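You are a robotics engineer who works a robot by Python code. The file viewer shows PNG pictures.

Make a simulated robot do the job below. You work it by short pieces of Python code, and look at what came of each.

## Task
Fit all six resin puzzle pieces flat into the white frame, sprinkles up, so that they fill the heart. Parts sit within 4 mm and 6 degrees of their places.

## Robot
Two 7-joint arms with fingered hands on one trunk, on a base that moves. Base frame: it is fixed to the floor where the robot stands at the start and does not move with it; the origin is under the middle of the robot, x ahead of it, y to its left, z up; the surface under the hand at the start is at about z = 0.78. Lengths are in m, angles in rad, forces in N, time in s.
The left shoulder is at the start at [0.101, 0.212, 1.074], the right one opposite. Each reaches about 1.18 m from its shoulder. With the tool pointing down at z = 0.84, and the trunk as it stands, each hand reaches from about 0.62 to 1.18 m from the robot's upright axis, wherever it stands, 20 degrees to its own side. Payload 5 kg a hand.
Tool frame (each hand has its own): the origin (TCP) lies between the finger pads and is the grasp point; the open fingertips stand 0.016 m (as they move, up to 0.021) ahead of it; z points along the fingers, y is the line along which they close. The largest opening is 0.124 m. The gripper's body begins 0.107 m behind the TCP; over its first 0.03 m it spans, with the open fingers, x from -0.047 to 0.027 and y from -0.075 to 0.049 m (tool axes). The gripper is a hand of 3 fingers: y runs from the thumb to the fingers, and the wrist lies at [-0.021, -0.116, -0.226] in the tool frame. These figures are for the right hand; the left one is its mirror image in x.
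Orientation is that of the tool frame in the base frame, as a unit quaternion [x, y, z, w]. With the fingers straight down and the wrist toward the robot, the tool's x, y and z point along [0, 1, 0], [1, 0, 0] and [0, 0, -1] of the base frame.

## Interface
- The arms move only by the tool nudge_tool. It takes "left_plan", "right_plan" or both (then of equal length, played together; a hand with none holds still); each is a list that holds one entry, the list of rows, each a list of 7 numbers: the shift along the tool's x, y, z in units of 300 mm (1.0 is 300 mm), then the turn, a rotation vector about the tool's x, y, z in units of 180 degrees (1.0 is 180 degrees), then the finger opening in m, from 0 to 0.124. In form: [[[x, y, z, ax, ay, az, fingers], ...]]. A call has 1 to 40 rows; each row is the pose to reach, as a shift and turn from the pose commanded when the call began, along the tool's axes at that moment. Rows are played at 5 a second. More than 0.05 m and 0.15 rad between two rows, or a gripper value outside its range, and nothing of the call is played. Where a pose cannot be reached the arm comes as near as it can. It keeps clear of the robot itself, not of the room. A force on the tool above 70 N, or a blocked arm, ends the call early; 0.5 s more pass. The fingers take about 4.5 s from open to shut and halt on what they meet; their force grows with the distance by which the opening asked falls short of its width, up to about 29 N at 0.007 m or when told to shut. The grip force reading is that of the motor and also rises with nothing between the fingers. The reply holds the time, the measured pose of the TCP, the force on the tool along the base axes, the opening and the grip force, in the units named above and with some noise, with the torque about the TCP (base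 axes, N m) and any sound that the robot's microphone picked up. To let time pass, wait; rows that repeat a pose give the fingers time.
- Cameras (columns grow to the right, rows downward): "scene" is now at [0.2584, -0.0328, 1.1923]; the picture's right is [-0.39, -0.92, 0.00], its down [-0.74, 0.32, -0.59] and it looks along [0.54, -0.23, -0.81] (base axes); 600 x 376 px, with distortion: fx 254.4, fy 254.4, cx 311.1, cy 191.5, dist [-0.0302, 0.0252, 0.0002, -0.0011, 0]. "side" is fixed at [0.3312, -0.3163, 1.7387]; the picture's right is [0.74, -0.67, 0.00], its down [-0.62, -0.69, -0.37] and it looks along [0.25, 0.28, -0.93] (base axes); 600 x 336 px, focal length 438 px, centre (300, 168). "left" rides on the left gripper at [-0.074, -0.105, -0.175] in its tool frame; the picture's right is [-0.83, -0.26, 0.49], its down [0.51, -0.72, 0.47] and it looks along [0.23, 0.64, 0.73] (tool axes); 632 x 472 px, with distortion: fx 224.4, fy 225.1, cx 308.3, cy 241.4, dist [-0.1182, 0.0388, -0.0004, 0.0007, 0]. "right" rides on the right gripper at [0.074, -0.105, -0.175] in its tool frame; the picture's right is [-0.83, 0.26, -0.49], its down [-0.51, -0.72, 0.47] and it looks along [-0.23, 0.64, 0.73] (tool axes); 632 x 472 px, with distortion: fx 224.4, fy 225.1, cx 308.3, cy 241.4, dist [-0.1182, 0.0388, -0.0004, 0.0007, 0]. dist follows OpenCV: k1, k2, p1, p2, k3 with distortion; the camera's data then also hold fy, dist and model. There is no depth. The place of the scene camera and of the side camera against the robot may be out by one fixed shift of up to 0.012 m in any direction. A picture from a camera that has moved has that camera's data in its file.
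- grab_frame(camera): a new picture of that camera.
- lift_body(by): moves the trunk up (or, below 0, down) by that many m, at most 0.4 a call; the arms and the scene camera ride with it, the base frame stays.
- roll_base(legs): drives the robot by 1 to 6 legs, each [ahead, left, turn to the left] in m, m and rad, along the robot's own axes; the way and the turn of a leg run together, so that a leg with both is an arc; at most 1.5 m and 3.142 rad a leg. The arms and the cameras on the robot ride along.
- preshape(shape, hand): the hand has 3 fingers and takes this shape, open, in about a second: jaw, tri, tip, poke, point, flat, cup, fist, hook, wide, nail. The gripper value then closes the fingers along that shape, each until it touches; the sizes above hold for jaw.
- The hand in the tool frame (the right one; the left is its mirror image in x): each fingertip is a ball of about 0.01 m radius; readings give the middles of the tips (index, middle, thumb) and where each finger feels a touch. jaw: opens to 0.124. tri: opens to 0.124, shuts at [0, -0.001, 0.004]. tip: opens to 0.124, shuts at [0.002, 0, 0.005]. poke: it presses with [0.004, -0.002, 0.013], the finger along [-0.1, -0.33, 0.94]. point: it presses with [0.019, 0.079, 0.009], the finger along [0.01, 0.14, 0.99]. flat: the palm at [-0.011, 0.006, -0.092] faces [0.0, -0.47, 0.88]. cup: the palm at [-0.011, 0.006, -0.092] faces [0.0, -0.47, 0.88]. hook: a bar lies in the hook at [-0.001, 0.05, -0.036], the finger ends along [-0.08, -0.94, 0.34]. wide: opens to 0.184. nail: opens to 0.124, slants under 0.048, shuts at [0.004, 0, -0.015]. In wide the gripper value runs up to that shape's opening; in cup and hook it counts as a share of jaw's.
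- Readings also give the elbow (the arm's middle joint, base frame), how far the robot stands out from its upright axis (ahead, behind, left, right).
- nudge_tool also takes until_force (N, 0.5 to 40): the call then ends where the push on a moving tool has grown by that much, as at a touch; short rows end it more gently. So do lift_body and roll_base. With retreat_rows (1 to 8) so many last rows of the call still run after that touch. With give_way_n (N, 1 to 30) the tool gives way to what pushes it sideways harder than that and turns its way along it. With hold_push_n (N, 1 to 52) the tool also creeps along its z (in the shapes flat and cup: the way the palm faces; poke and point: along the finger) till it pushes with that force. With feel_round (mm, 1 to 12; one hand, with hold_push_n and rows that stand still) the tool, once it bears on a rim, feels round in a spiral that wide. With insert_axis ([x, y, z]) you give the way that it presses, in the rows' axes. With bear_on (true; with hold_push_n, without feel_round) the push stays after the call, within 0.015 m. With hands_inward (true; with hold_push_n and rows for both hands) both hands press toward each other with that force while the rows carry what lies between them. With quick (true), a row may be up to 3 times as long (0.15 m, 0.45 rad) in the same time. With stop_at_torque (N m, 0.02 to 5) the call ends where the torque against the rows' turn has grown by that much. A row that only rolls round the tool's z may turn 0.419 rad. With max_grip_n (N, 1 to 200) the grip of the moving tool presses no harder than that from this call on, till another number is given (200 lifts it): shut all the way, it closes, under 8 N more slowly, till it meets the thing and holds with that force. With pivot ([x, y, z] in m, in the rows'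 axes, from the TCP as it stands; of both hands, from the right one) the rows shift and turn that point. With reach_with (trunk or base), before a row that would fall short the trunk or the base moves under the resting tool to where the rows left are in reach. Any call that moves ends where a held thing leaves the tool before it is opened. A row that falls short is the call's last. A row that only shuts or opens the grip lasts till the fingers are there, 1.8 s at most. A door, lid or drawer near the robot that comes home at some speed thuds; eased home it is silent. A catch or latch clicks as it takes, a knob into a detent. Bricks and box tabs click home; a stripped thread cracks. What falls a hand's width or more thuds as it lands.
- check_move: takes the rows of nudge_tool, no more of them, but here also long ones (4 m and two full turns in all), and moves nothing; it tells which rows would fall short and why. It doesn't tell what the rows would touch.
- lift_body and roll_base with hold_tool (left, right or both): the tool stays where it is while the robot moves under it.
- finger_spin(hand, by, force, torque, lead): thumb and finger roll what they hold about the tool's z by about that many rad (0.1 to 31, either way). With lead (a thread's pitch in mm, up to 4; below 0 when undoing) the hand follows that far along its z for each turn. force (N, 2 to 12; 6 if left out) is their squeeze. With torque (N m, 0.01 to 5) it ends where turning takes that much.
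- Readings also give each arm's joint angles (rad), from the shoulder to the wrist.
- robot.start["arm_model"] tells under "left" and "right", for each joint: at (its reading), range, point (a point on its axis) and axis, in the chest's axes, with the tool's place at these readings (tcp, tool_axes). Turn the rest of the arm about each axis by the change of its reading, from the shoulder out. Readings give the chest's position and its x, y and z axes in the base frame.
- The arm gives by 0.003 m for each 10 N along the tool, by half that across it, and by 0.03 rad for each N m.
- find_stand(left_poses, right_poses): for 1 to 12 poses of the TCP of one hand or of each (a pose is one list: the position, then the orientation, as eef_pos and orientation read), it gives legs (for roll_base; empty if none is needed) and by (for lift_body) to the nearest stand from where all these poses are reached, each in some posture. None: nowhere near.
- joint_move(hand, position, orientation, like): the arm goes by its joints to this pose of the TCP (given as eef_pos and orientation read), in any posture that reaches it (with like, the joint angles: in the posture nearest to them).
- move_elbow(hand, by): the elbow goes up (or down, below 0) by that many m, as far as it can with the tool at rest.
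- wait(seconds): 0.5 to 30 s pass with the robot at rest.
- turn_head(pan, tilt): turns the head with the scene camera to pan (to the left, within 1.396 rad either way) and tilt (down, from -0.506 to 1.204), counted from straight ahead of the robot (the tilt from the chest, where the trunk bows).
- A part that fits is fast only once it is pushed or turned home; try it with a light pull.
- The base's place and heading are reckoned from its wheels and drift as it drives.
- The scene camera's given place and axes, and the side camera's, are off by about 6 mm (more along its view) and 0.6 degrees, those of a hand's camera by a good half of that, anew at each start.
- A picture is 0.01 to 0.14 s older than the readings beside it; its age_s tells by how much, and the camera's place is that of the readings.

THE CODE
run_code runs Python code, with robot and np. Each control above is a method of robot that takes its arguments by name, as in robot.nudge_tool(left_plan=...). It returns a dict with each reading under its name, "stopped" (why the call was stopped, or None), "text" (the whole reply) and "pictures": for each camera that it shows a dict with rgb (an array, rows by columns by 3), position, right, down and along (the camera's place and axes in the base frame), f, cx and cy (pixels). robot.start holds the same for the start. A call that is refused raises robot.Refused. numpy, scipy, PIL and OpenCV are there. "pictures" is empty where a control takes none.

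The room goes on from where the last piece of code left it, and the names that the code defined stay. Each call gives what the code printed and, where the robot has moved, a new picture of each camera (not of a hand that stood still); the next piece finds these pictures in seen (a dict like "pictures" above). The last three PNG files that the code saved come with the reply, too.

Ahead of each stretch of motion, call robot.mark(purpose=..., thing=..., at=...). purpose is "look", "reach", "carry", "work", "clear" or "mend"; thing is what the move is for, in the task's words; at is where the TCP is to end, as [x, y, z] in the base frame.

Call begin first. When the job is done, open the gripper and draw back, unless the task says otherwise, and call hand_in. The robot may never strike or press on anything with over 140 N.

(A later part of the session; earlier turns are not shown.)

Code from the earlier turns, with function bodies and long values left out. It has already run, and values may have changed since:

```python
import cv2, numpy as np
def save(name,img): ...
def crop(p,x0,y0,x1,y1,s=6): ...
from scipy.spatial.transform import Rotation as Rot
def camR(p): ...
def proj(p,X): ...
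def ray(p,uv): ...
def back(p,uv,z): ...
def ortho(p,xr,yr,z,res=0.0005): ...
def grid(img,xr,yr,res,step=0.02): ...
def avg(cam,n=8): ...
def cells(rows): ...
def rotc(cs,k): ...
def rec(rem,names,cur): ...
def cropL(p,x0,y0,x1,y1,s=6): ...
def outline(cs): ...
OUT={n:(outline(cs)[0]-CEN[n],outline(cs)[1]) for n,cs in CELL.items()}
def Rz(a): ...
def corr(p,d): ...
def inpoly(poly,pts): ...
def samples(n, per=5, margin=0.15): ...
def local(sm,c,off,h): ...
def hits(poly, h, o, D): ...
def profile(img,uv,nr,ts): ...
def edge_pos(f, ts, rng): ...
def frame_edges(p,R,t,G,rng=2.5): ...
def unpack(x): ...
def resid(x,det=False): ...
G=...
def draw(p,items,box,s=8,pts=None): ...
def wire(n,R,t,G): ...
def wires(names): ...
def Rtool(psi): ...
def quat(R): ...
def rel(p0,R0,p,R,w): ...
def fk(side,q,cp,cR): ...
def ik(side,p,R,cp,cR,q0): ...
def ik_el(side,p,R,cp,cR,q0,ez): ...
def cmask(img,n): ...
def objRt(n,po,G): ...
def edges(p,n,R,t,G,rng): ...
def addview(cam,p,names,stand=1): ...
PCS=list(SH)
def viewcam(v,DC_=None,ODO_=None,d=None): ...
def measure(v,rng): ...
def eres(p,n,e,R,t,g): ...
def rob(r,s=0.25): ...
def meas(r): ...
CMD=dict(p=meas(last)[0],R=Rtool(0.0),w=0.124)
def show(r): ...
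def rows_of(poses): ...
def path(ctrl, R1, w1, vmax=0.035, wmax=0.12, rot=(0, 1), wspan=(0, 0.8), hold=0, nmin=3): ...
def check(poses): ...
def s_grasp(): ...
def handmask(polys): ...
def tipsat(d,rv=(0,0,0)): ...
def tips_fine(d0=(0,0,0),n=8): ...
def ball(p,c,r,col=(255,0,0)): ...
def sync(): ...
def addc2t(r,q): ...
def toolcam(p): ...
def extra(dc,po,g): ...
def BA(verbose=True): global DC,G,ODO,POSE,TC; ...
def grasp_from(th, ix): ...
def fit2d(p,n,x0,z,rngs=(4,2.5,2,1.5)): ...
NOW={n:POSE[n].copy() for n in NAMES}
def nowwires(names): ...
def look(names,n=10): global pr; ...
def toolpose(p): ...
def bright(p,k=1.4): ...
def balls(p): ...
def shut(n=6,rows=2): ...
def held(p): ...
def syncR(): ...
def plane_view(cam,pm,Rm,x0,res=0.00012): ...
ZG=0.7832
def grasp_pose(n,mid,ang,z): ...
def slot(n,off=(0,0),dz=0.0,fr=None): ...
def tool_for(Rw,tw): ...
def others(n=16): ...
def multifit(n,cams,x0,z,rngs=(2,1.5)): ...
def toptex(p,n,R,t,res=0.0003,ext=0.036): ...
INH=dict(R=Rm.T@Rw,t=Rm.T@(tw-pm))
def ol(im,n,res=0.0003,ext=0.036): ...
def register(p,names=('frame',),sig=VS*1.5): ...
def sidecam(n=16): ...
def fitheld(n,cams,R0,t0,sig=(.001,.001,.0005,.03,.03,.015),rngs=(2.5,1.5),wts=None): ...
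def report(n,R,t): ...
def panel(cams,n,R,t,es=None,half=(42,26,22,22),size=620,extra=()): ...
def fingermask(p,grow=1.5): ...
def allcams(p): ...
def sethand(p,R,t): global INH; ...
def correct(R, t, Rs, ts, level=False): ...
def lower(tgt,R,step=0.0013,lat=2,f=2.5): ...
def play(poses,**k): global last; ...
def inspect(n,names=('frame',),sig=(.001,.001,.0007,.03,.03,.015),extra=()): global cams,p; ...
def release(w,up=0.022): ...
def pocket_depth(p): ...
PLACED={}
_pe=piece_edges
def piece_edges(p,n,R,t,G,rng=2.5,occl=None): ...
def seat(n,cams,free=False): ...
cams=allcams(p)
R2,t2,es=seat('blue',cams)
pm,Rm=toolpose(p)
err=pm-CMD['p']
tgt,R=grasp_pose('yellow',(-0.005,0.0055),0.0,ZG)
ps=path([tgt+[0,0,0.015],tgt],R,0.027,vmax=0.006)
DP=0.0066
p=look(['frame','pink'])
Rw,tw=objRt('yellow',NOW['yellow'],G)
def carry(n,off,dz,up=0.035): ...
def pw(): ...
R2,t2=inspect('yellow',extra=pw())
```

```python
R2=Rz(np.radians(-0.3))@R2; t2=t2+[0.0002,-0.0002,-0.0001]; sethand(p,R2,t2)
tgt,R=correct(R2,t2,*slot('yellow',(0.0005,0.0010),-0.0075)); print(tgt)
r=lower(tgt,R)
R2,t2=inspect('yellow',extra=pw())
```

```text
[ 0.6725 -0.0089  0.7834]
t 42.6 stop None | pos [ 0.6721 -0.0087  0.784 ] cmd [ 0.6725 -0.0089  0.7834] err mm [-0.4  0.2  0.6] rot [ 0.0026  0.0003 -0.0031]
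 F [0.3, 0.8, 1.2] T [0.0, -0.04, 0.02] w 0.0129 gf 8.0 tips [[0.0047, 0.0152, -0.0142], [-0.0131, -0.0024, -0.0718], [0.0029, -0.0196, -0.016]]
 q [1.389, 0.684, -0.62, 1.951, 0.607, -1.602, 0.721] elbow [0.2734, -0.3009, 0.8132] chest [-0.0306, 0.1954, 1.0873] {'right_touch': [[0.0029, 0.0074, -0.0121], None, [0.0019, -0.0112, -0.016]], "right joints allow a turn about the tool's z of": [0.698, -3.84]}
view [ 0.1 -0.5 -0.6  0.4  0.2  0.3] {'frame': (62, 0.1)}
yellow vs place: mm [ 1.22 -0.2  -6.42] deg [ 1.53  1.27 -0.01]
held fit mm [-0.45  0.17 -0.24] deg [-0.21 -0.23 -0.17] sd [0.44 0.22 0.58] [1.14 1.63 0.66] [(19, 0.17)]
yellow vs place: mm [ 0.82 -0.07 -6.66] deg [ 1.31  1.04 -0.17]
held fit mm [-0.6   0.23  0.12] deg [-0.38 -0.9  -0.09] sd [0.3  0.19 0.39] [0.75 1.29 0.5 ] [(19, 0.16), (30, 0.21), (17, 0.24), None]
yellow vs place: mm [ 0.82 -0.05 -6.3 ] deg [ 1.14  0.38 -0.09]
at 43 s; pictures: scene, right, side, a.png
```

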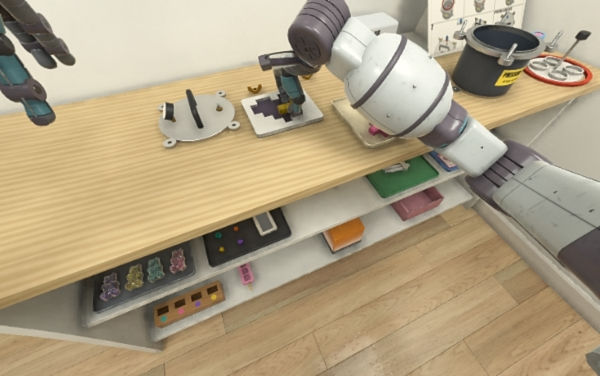

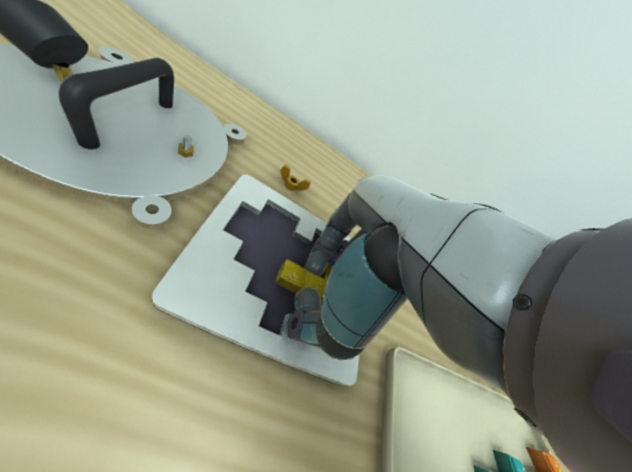

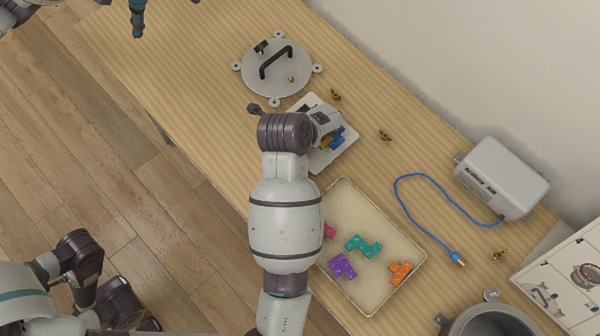

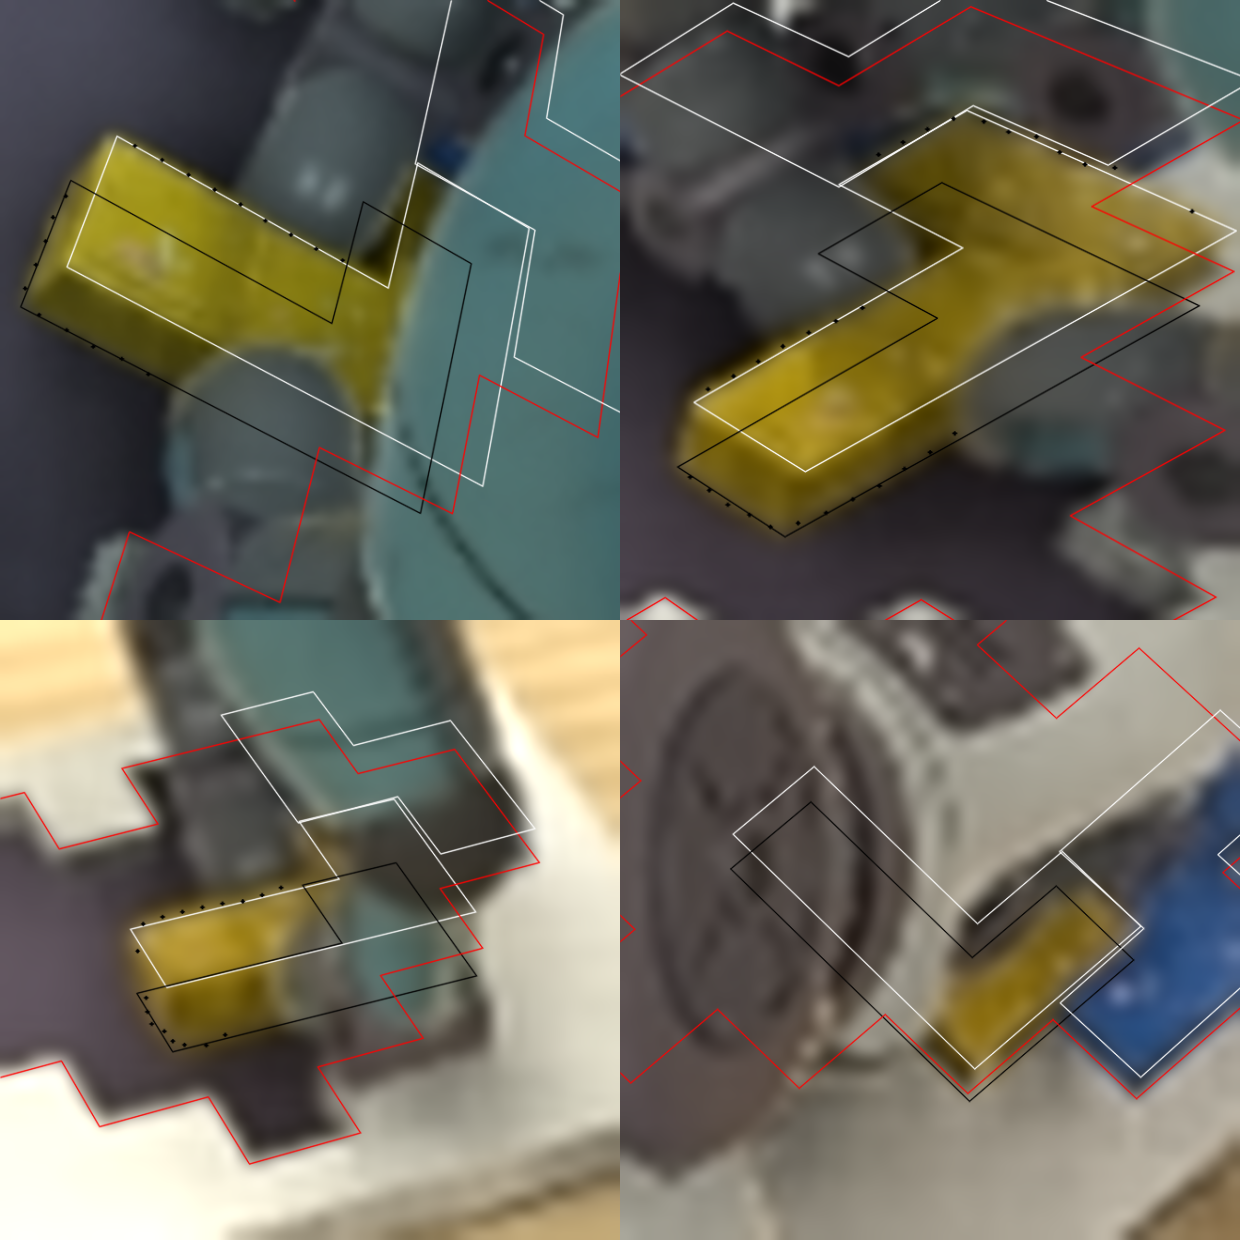

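```python
tgt=CMD['p']+[-0.0009,0,0.0008]
r=play([(tgt,CMD['R'],0.0)])
robot.mark(purpose='clear',thing='yellow puzzle piece',at=[float(tgt[0]),float(tgt[1]),float(tgt[2]+0.022)])
r=release(0.0235)
p=look(['frame']); cams=allcams(p)
seat('yellow',cams,True); R2,t2,es=seat('yellow',cams)
save('a.png',panel(cams,'yellow',R2,t2,es,extra=pw()))
```

```text
t 43.1 stop None | pos [ 0.6712 -0.0076  0.7833] cmd [ 0.6716 -0.0089  0.7842] err mm [-0.4  1.3 -0.9] rot [ 0.0026  0.0003 -0.0031]
 F [1.5, 0.0, 0.7] T [0.0, -0.04, 0.04] w 0.0129 gf 8.1 tips [[0.0047, 0.0152, -0.0142], [-0.0131, -0.0024, -0.0718], [0.0029, -0.0196, -0.016]]
 q [1.389, 0.684, -0.62, 1.955, 0.607, -1.604, 0.723] elbow [0.2678, -0.3034, 0.813] chest [-0.0305, 0.1953, 1.0873] {'right_touch': [[0.0026, 0.008, -0.0118], None, [0.0031, -0.0113, -0.0159]], "right joints allow a turn about the tool's z of": [0.698, -3.84]}
t 45.4 stop None | pos [ 0.6722 -0.0087  0.8059] cmd [ 0.6716 -0.0089  0.8062] err mm [ 0.6  0.2 -0.3] rot [ 0.0026  0.0003 -0.0031]
 F [-0.2, -0.2, 0.4] T [-0.01, 0.0, 0.0] w 0.0238 gf 0.1 tips [[0.0038, 0.0215, -0.0145], [-0.0132, -0.0038, -0.0564], [0.0035, -0.0239, -0.0158]]
 q [1.417, 0.681, -0.606, 1.962, 0.63, -1.641, 0.717] elbow [0.2753, -0.3039, 0.8224] chest [-0.0305, 0.1953, 1.0873] {"right joints allow a turn about the tool's z of": [2.094, -3.84]}
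view [-0.3  0.1  0.2 -0.5 -0.5 -0.7] {'frame': (69, 0.11)}
held fit mm [0.19 0.28 0.46] deg [ 0.41  0.74 -0.19] sd [0.3  0.2  0.48] [0.85 1.29 0.36] [(28, 0.13), (31, 0.23), (19, 0.26), None]
yellow vs place: mm [ 0.02  0.38 -6.14] deg [ 0.42  0.74 -0.19]
held fit mm [0.41 0.21 0.  ] deg [ 0.    0.   -0.34] sd [0.12 0.11 0.01] [0.01 0.01 0.31] [(28, 0.16), (33, 0.32), (19, 0.31), None]
yellow vs place: mm [ 0.41  0.21 -6.6 ] deg [ 0.    0.   -0.34]
at 45 s; pictures: scene, right, side, a.png
```

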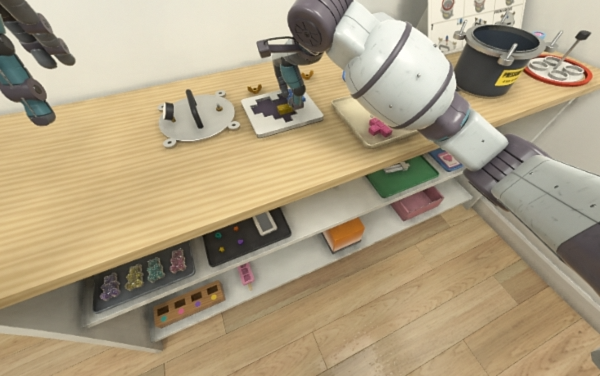

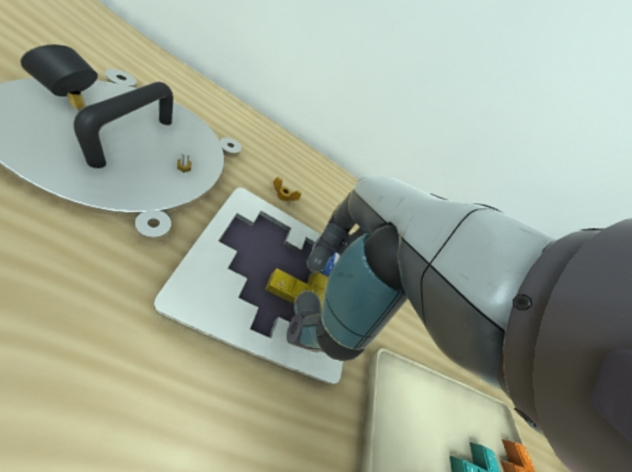

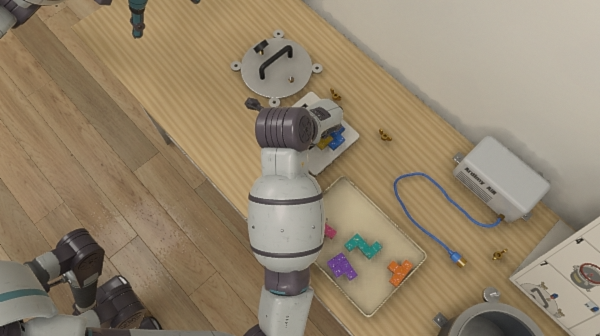

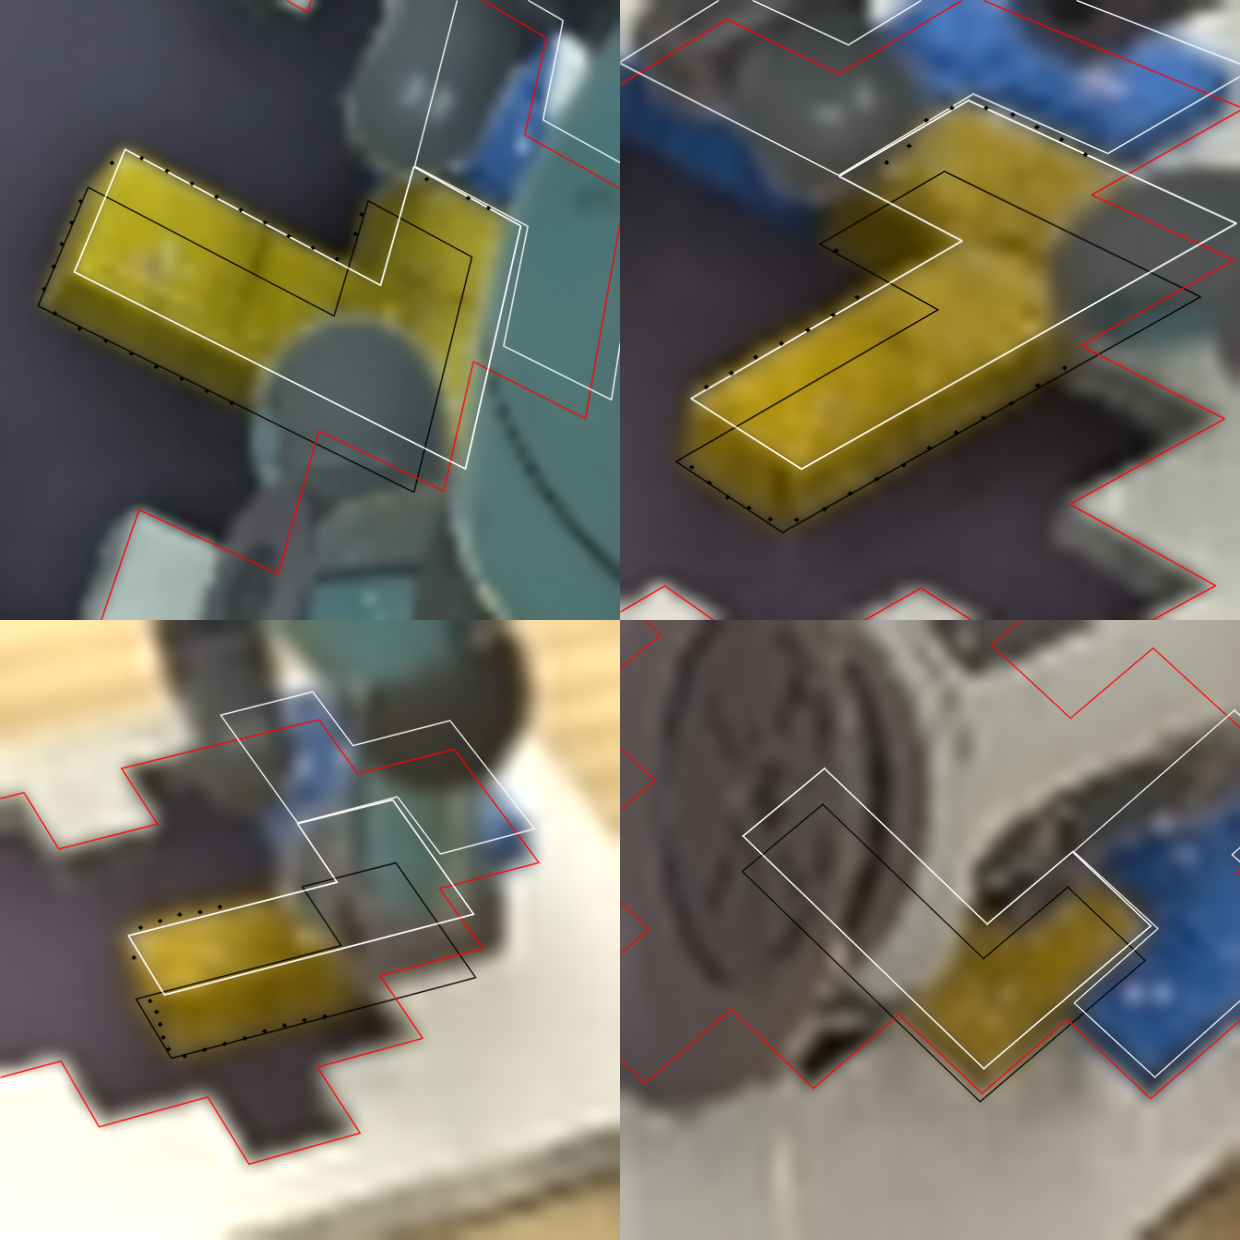

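```python
def approach(n,mid,ang,w,names,up=0.026):
    global p,GT
    tgt,R=grasp_pose(n,mid,ang,ZG); print(tgt); GT=(n,mid,ang,w)
    robot.mark(purpose='reach',thing=n+' puzzle piece',at=[float(a) for a in tgt])
    hv=tgt+[0,0,up]; d=hv-CMD['p']; d[2]=0
    ps=path([CMD['p']+0.08*d+[0,0,0.025],hv-0.08*d+[0,0,0.03],hv],R,w,rot=(0,0.92),wspan=(0,0.7))
    if check(ps): r=play(ps)
    p=look(names)
    xb,e,rms=fit2d(p,n,NOW[n],G['z0'],(2.5,1.5)); print(xb,NOW[n],rms,toolpose(p)[0])
    save('a.png',draw(bright(p,1.1),nowwires([m for m in PCS if m not in PLACED])+balls(p),(230,225,380,395),6,e['uv'] if e else None))
approach('orange',(0,0.0163),0.0,0.028,['frame','teal','pink','purple'])
cams=allcams(p); cams[3]=register(cams[3])
for n in ('blue','yellow'): seat(n,cams,True); R2,t2,es=seat(n,cams)
save('b.png',panel(cams,'yellow',R2,t2,es,extra=pw(),half=(50,40,30,30)))
```

```text
[ 0.5864 -0.3375  0.7832]
14 rows: every row is in reach
t 48.7 stop None | pos [ 0.5865 -0.3374  0.8081] cmd [ 0.5864 -0.3375  0.8092] err mm [ 0.1  0.1 -1.1] rot [-0.0042 -0.0017 -0.0021]
 F [-0.1, 0.3, -0.2] T [0.01, 0.02, -0.01] w 0.0274 gf 0.0 tips [[0.0037, 0.0242, -0.014], [-0.013, -0.0052, -0.0568], [0.0015, -0.0235, -0.017]]
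 q [0.866, 1.302, -0.103, 1.871, 1.216, -1.134, 0.222] elbow [0.0474, -0.4752, 0.9573] chest [-0.0301, 0.1954, 1.087] {"right joints allow a turn about the tool's z of": [2.618, -3.142]}
view [ 0.  -0.4  0.5 -0.3  0.7 -1. ] {'frame': (85, 0.15), 'teal': (57, 0.27), 'pink': (29, 0.15), 'purple': (46, 0.31)}
[ 0.588  -0.351   0.1182] [ 0.588  -0.3504  0.1196] 0.08164072421513568 [ 0.5858 -0.3374  0.8096]
held fit mm [0.62 0.42 0.7 ] deg [ 0.21  0.09 -1.06] sd [0.31 0.3  0.19] [0.99 0.56 0.55] [(12, 0.75), (35, 0.16), (29, 0.55), (25, 0.33)]
blue vs place: mm [ 0.35  0.54 -5.9 ] deg [ 0.21  0.09 -0.32]
held fit mm [1.03 0.2  0.  ] deg [ 0.   -0.   -0.24] sd [0.25 0.17 0.01] [0.01 0.01 0.52] [(12, 0.93), (37, 0.41), (26, 0.48), (25, 0.36)]
blue vs place: mm [ 0.77  0.27 -6.6 ] deg [ 0.  -0.   0.5]
held fit mm [-0.14  0.11  0.52] deg [ 0.49 -0.76  0.43] sd [0.17 0.21 0.17] [0.47 0.82 0.49] [(26, 0.18), (40, 0.17), (39, 0.39), (35, 0.29)]
yellow vs place: mm [ 0.45  0.43 -6.08] deg [ 0.49 -0.77  0.09]
held fit mm [0.32 0.47 0.  ] deg [ 0.   -0.   -0.08] sd [0.14 0.17 0.01] [0.01 0.01 0.4 ] [(27, 0.38), (40, 0.3), (38, 0.45), (34, 0.35)]
yellow vs place: mm [ 0.74  0.68 -6.6 ] deg [ 0.   -0.   -0.43]
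at 49 s; pictures: scene, right, side, a.png, b.png
```

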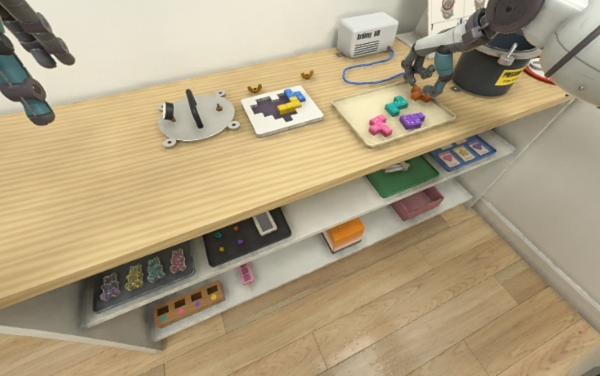

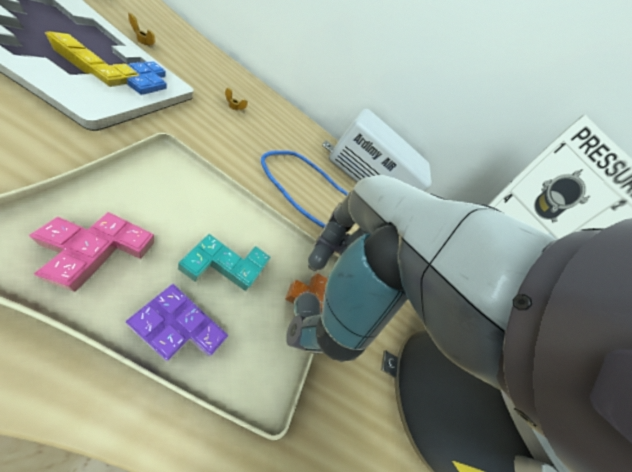

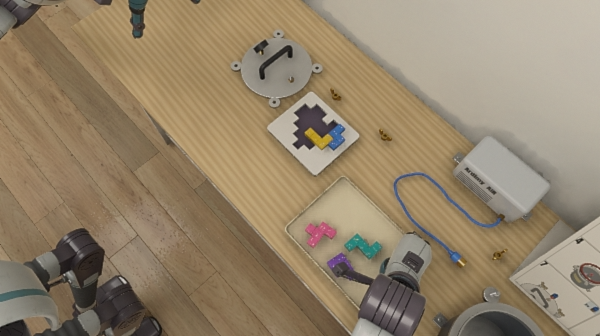

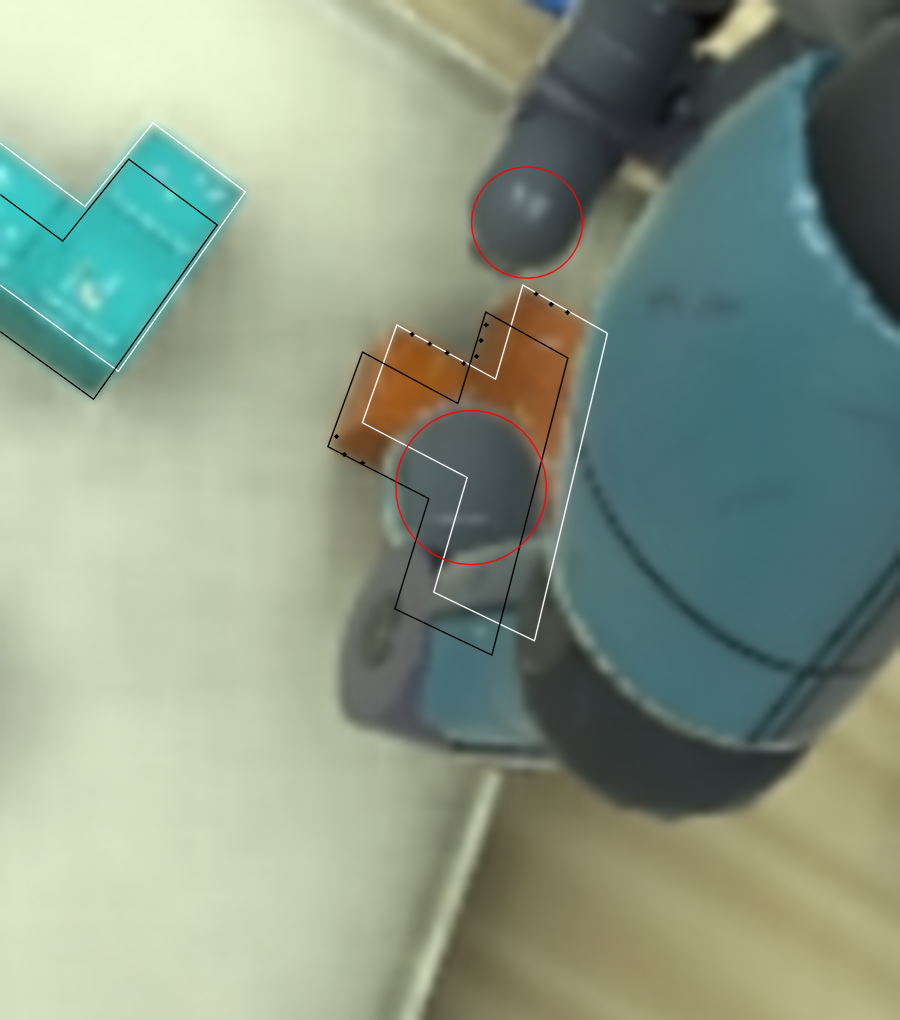

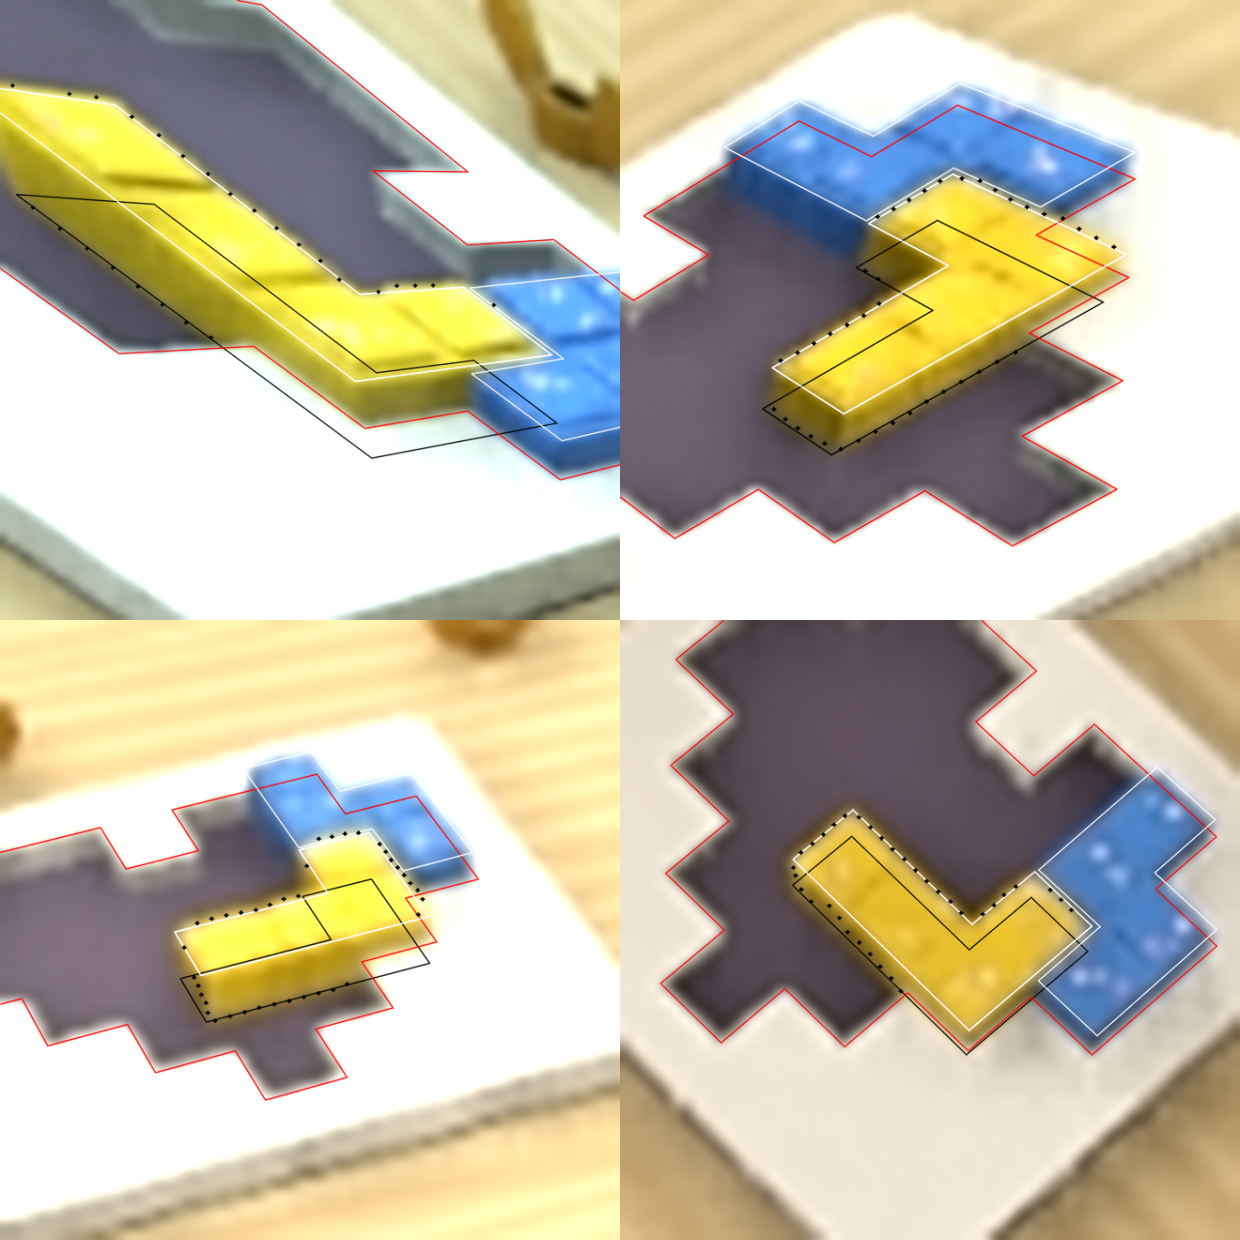

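```python
DP=0.006
for n in ('blue','yellow'): PLACED.pop(n); seat(n,cams)
def descend_and_shut(names,force=8,dz=0.0):
    global p
    n,mid,ang,w=GT; err=toolpose(p)[0]-CMD['p']
    tgt,R=grasp_pose(n,mid,ang,ZG+dz); tgt[:2]-=0.5*err[:2]
    r=play(path([tgt+[0,0,0.015],tgt],R,w,vmax=0.006),until_force=3.0)
    if r['stopped']: sync()
    p=look(names); print(toolpose(p)[0])
    im=draw(bright(p,1.4),nowwires([n])+balls(p),(265,235,355,345),8)
    Rw,tw=objRt(n,NOW[n],G); uv=np.round(proj(p,tw+Rw@[*mid,G['h']])).astype(int)
    there=cmask(p['rgb'][uv[1]-5:uv[1]+6,uv[0]-5:uv[0]+6],n).mean(); print('there',there)
    if not r['stopped'] and there>0.6:
        r=shut(force); p=look(names); print(toolpose(p)[0]); sethand(p,Rw,tw)
        im=np.hstack([im,draw(bright(p,1.4),nowwires([n])+balls(p),(265,235,355,345),8)])
    save('a.png',im)
descend_and_shut(['frame','teal','pink','purple'],9)
```

```text
held fit mm [0.43 0.55 0.  ] deg [ 0.  -0.  -0.2] sd [0.25 0.14 0.01] [0.01 0.01 0.45] [(12, 0.73), (35, 0.15), (26, 0.42), (26, 0.34)]
blue vs place: mm [ 0.43  0.54 -6.  ] deg [ 0.  -0.  -0.2]
held fit mm [0.33 0.51 0.  ] deg [ 0.   -0.   -0.06] sd [0.14 0.14 0.01] [0.01 0.01 0.39] [(26, 0.22), (39, 0.17), (37, 0.44), (34, 0.25)]
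yellow vs place: mm [ 0.33  0.5  -6.  ] deg [ 0.   -0.   -0.06]
t 50.4 stop None | pos [ 0.5867 -0.3384  0.783 ] cmd [ 0.5867 -0.3376  0.7832] err mm [ 0.  -0.8 -0.2] rot [-0.0042 -0.0017 -0.0021]
 F [0.7, -0.6, 0.2] T [0.03, 0.0, 0.0] w 0.0274 gf 0.0 tips [[0.0037, 0.0242, -0.014], [-0.013, -0.0052, -0.0568], [0.0015, -0.0235, -0.017]]
 q [0.834, 1.285, -0.112, 1.862, 1.189, -1.1, 0.218] elbow [0.0477, -0.4715, 0.9446] chest [-0.0302, 0.1954, 1.087] {"right joints allow a turn about the tool's z of": [2.618, -3.142]}
view [ 0.1 -0.8 -0.9 -0.1  0.8  0.4] {'frame': (59, 0.15), 'teal': (56, 0.13), 'pink': (32, 0.22), 'purple': (47, 0.53)}
[ 0.5868 -0.3377  0.7836]
there 0.9669421487603306
t 52.1 stop None | pos [ 0.5868 -0.3384  0.7831] cmd [ 0.5867 -0.3376  0.7832] err mm [ 0.1 -0.8 -0.1] rot [-0.0042 -0.0017 -0.0021]
 F [0.1, -0.9, 0.4] T [0.0, 0.0, 0.0] w 0.0134 gf 8.2 tips [[0.0048, 0.0152, -0.0136], [-0.0128, -0.0046, -0.067], [0.0031, -0.019, -0.0165]]
 q [0.834, 1.285, -0.112, 1.862, 1.189, -1.1, 0.218] elbow [0.0461, -0.4722, 0.9458] chest [-0.0301, 0.1954, 1.087] {'left_mean force': [-0.27, 0.0, -0.14], 'right_mean force': [0.24, 0.15, 0.09], 'right_touch': [[0.0032, 0.0088, -0.0125], None, [0.0031, -0.0113, -0.016]], "right joints allow a turn about the tool's z of": [2.618, -3.142]}
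view [-0.  -0.9 -0.9 -0.1  1.1  0.3] {'frame': (60, 0.29), 'teal': (56, 0.15), 'pink': (31, 0.21), 'purple': (46, 0.49)}
[ 0.587  -0.3377  0.7838]
at 52 s; pictures: scene, right, side, a.png
```

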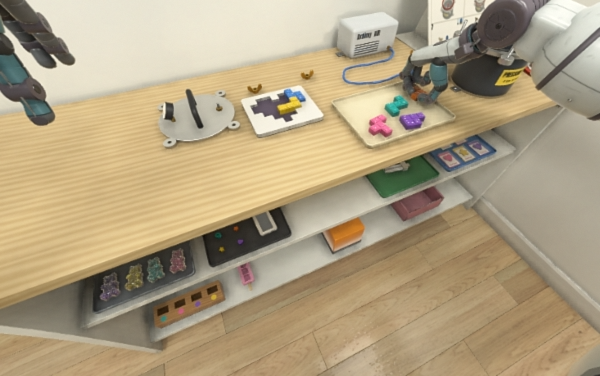

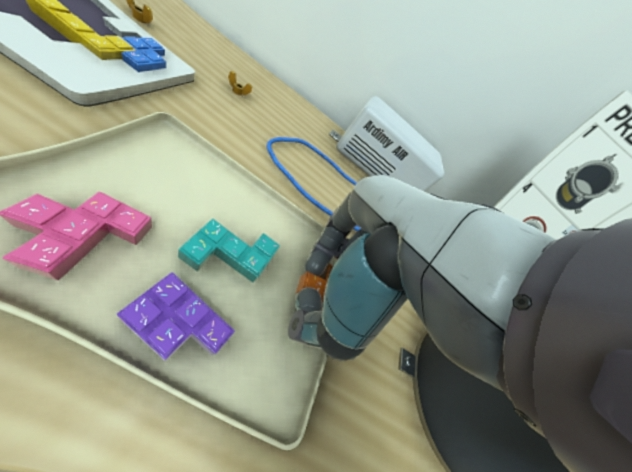

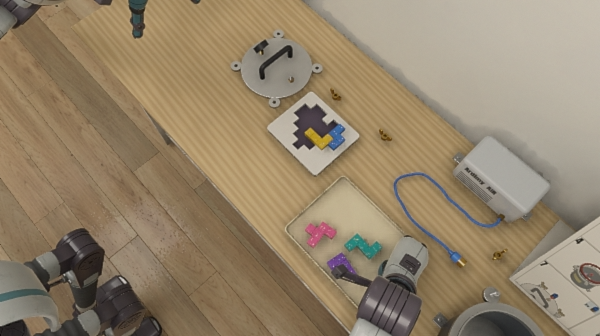

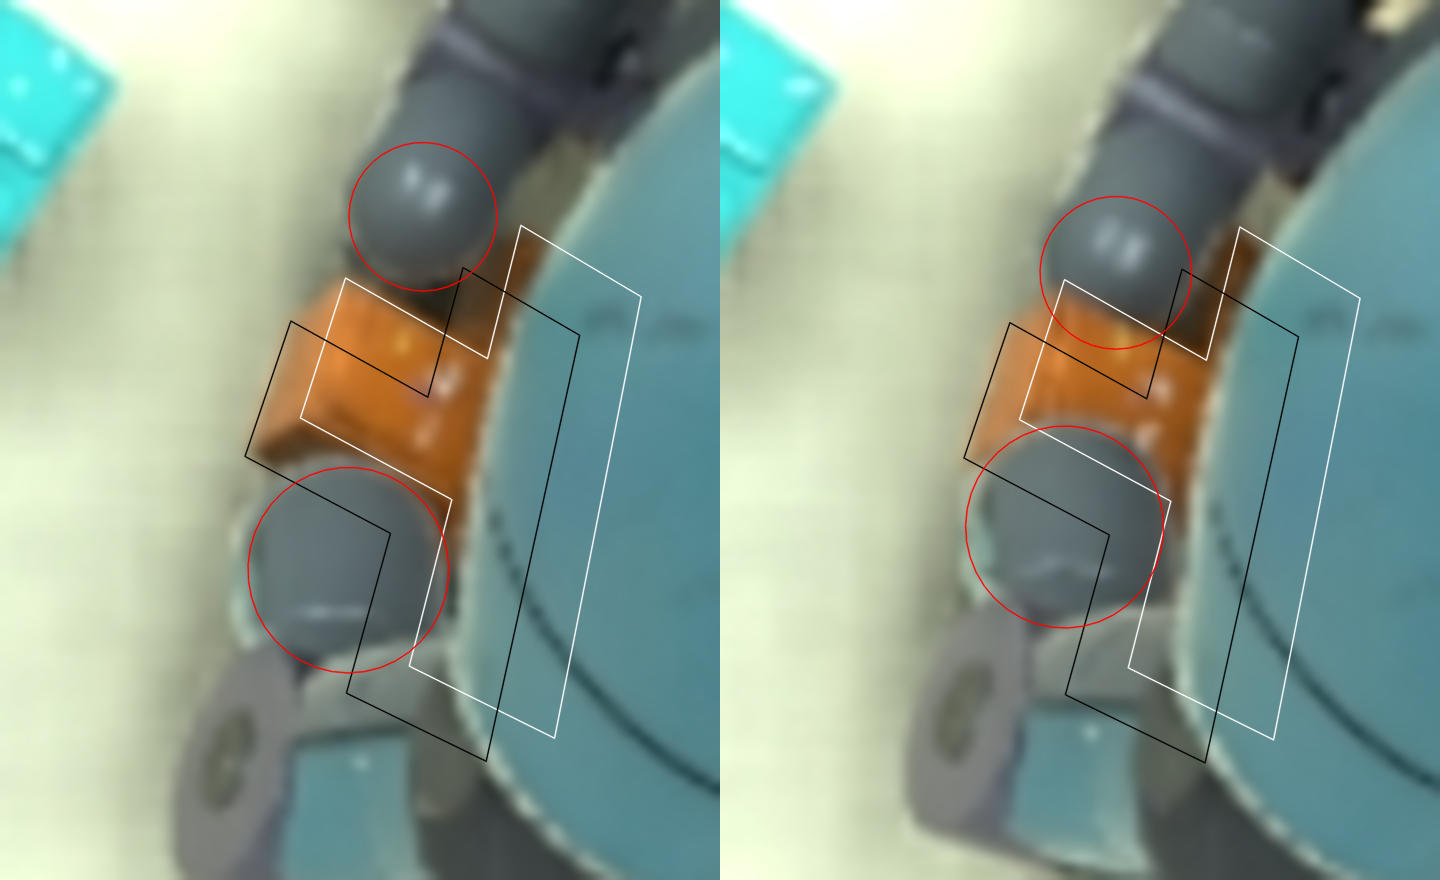

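```python
INH['t']=INH['t']+[0.0002,-0.0007,0]
r=carry('orange',(0.003,0.003),0.0065)
R2,t2=inspect('orange',extra=pw(),sig=(.001,.001,.0007,.04,.04,.025))
```

```text
[0.7141 0.0163 0.7978]
[[0.5867, -0.3376, 0.7862], [0.5872, -0.3362, 0.7951], [0.5906, -0.3269, 0.8061], [0.5972, -0.3086, 0.814], [0.6061, -0.2836, 0.8198], [0.6158, -0.2569, 0.8236], [0.6254, -0.2301, 0.8262], [0.6351, -0.2031, 0.8279], [0.6448, -0.1762, 0.829], [0.6545, -0.1493, 0.8296], [0.6642, -0.1223, 0.8297], [0.6739, -0.0954, 0.8292], [0.6836, -0.0684, 0.8281], [0.6933, -0.0415, 0.826], [0.7024, -0.0162, 0.8227], [0.7094, 0.0031, 0.8178], [0.7135, 0.0146, 0.8095], [0.7141, 0.0163, 0.8008], [0.7141, 0.0163, 0.7978], [0.7141, 0.0163, 0.7978]]
20 rows: every row is in reach
t 56.3 stop None | pos [0.7154 0.018  0.7964] cmd [0.7141 0.0163 0.7978] err mm [ 1.3  1.7 -1.4] rot [ 0.0015 -0.0012 -0.0003]
 F [-1.1, -0.2, 0.3] T [0.0, -0.01, -0.04] w 0.0133 gf 8.7 tips [[0.0048, 0.0152, -0.0136], [-0.0131, -0.0029, -0.0706], [0.0021, -0.0204, -0.0162]]
 q [1.475, 0.606, -0.656, 1.84, 0.592, -1.595, 0.681] elbow [0.305, -0.2722, 0.8221] chest [-0.0302, 0.1954, 1.0874] {'right_touch': [[0.0024, 0.0082, -0.0114], None, [0.0028, -0.0113, -0.0161]], "right joints allow a turn about the tool's z of": [0.698, -3.665]}
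view [ 0.6 -0.7  1.5  1.1  0.5 -1.2] {'frame': (74, 0.12)}
orange vs place: mm [4.1  3.06 6.73] deg [-0.02 -0.2   0.05]
held fit mm [-0.13 -0.36  0.02] deg [-0.57  0.72  1.18] sd [0.62 0.32 0.62] [1.91 1.38 1.01] [(10, 0.29)]
orange vs place: mm [3.8  2.57 6.76] deg [-0.57  0.52  1.23]
held fit mm [-0.51 -0.21  0.44] deg [0.48 0.74 1.82] sd [0.5  0.28 0.52] [1.57 1.24 0.79] [(9, 0.17), (18, 0.72), None, (13, 0.64)]
orange vs place: mm [3.41 2.97 7.18] deg [0.47 0.53 1.86]
at 56 s; pictures: scene, right, side, a.png
```

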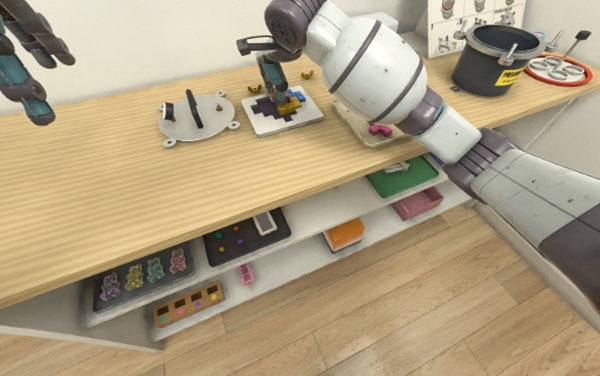

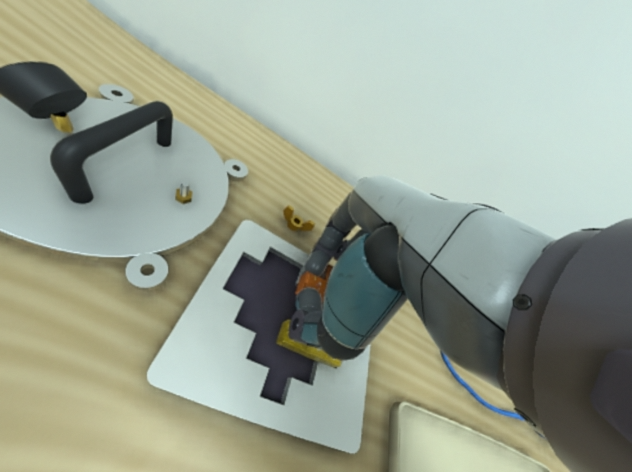

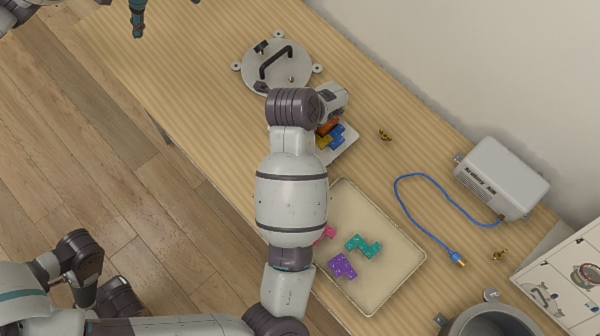

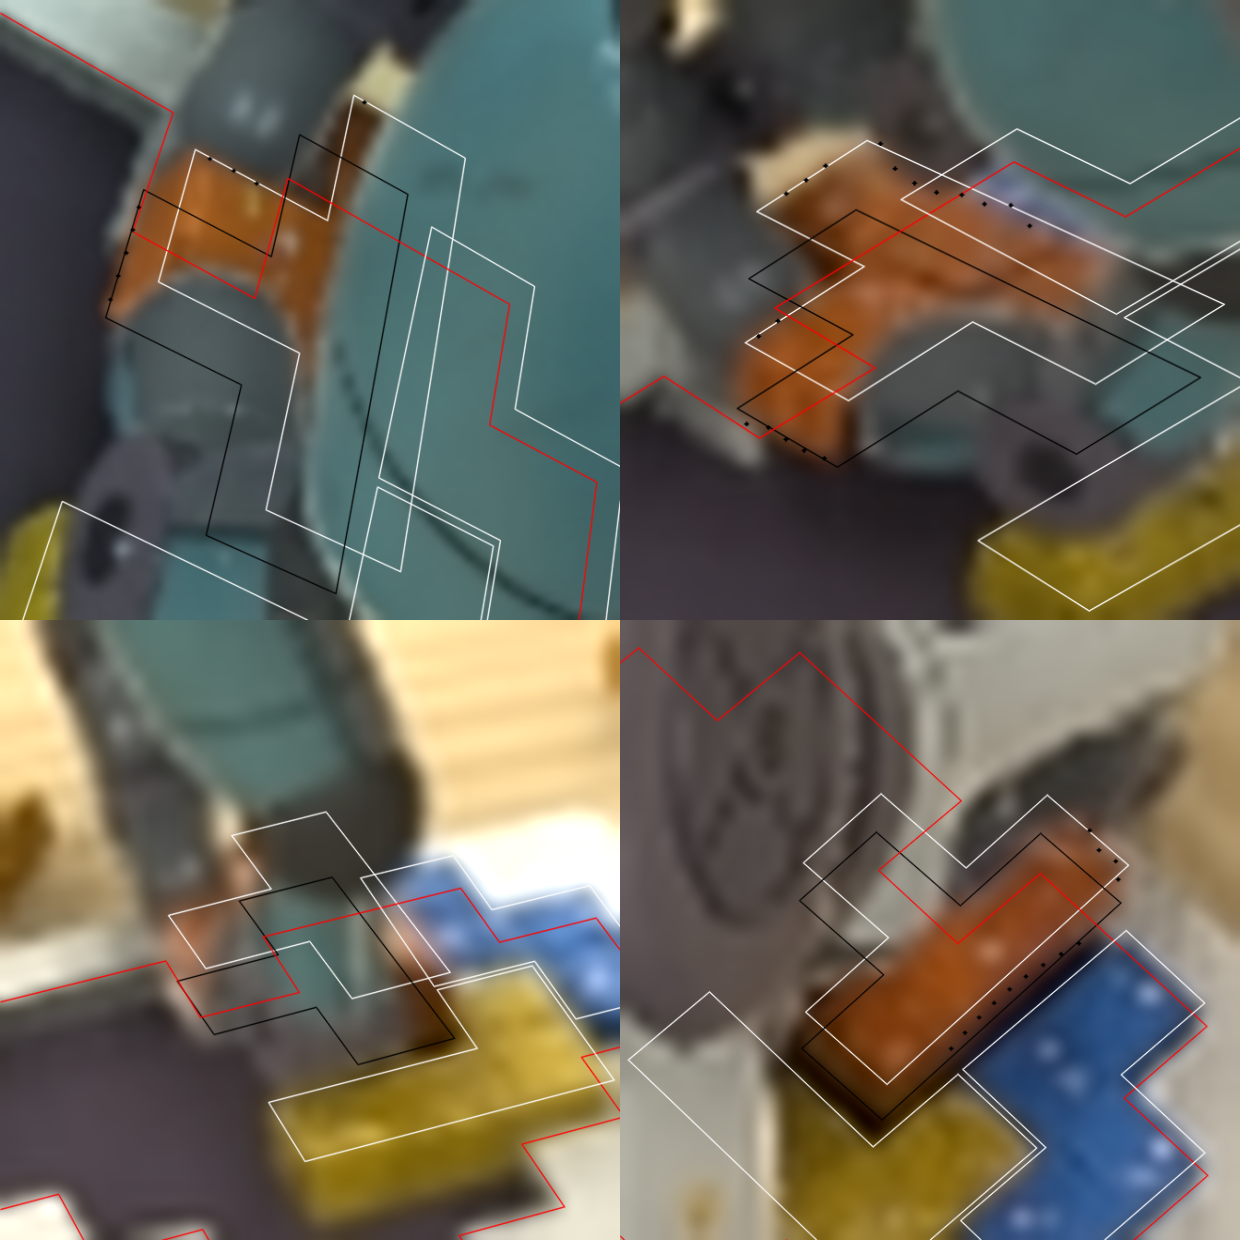

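```python
def via(wps,step=0.0014,f=2.5):
    ps=[]; p0,R0=CMD['p'],CMD['R']
    for tgt,R,st in wps:
        N=max(1,int(np.ceil(np.linalg.norm(tgt-p0)/st))); rv=Rot.from_matrix(R@R0.T).as_rotvec()
        ps+=[(p0+(tgt-p0)*i/N,Rot.from_rotvec(rv*i/N).as_matrix()@R0,CMD['w']) for i in range(1,N+1)]; p0,R0=tgt,R
    r=play(ps,until_force=f)
    if r['stopped']: sync()
    return r
R2=Rz(np.radians(-0.35))@R2; t2=t2+[0.0001,-0.0001,-0.0001]; sethand(p,R2,t2)
W=lambda off,dz,st:(*correct(R2,t2,*slot('orange',off,dz)),st)
r=via([W((0.0018,0.0016),0.0042,0.002),W((-0.0007,-0.0007),0.0022,0.002),W((-0.0007,-0.0007),-0.0035,0.0013)])
R2,t2=inspect('orange',extra=pw(),sig=(.001,.001,.0007,.04,.04,.02))
```

```text
t 58.5 stop stopped in row 8 (right hand): the force on the tool changed by as much as was asked; the commanded pose now lies on the row's line, as far along as the tool got | pos [0.7116 0.014  0.791 ] cmd [0.7103 0.0127 0.7872] err mm [1.3 1.3 3.8] rot [0.0029 0.0002 0.0006]
 F [1.1, 0.2, 1.0] T [0.01, 0.04, -0.04] w 0.0122 gf 8.9 tips [[0.0048, 0.0152, -0.0136], [-0.0126, -0.0015, -0.071], [0.0027, -0.0201, -0.0167]]
 q [1.459, 0.611, -0.654, 1.852, 0.576, -1.602, 0.703] elbow [0.303, -0.2734, 0.8181] chest [-0.0303, 0.1954, 1.0874] {'right_touch': [[0.0051, 0.0079, -0.0125], None, [0.0033, -0.014, -0.0148]], "right joints allow a turn about the tool's z of": [0.698, -3.665], 'stopped in row 8 (right hand)': "the force on the tool changed by as much as was asked; the commanded pose now lies on the row's line, as far along as the tool got"}
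cmd shift mm [-0.06  0.03  3.89] spread [0.25 0.33 0.18]
view [ 0.5 -0.8  1.4  1.4  0.1 -1.4] {'frame': (73, 0.11)}
orange vs place: mm [-1.04 -0.11  0.41] deg [0.58 0.7  0.01]
held fit mm [-0.07  0.51 -0.13] deg [0.86 1.66 0.37] sd [0.62 0.32 0.63] [1.9  1.38 0.99] [(8, 0.2)]
orange vs place: mm [-1.49  0.61  0.29] deg [1.46 2.35 0.38]
held fit mm [-0.13  0.46 -0.31] deg [1.7  1.46 0.41] sd [0.5  0.3  0.53] [1.4  1.23 0.78] [(8, 0.23), (19, 0.28), None, (4, 0.23)]
orange vs place: mm [-1.5   0.75  0.12] deg [2.29 2.15 0.42]
at 59 s; pictures: scene, right, side, a.png
```

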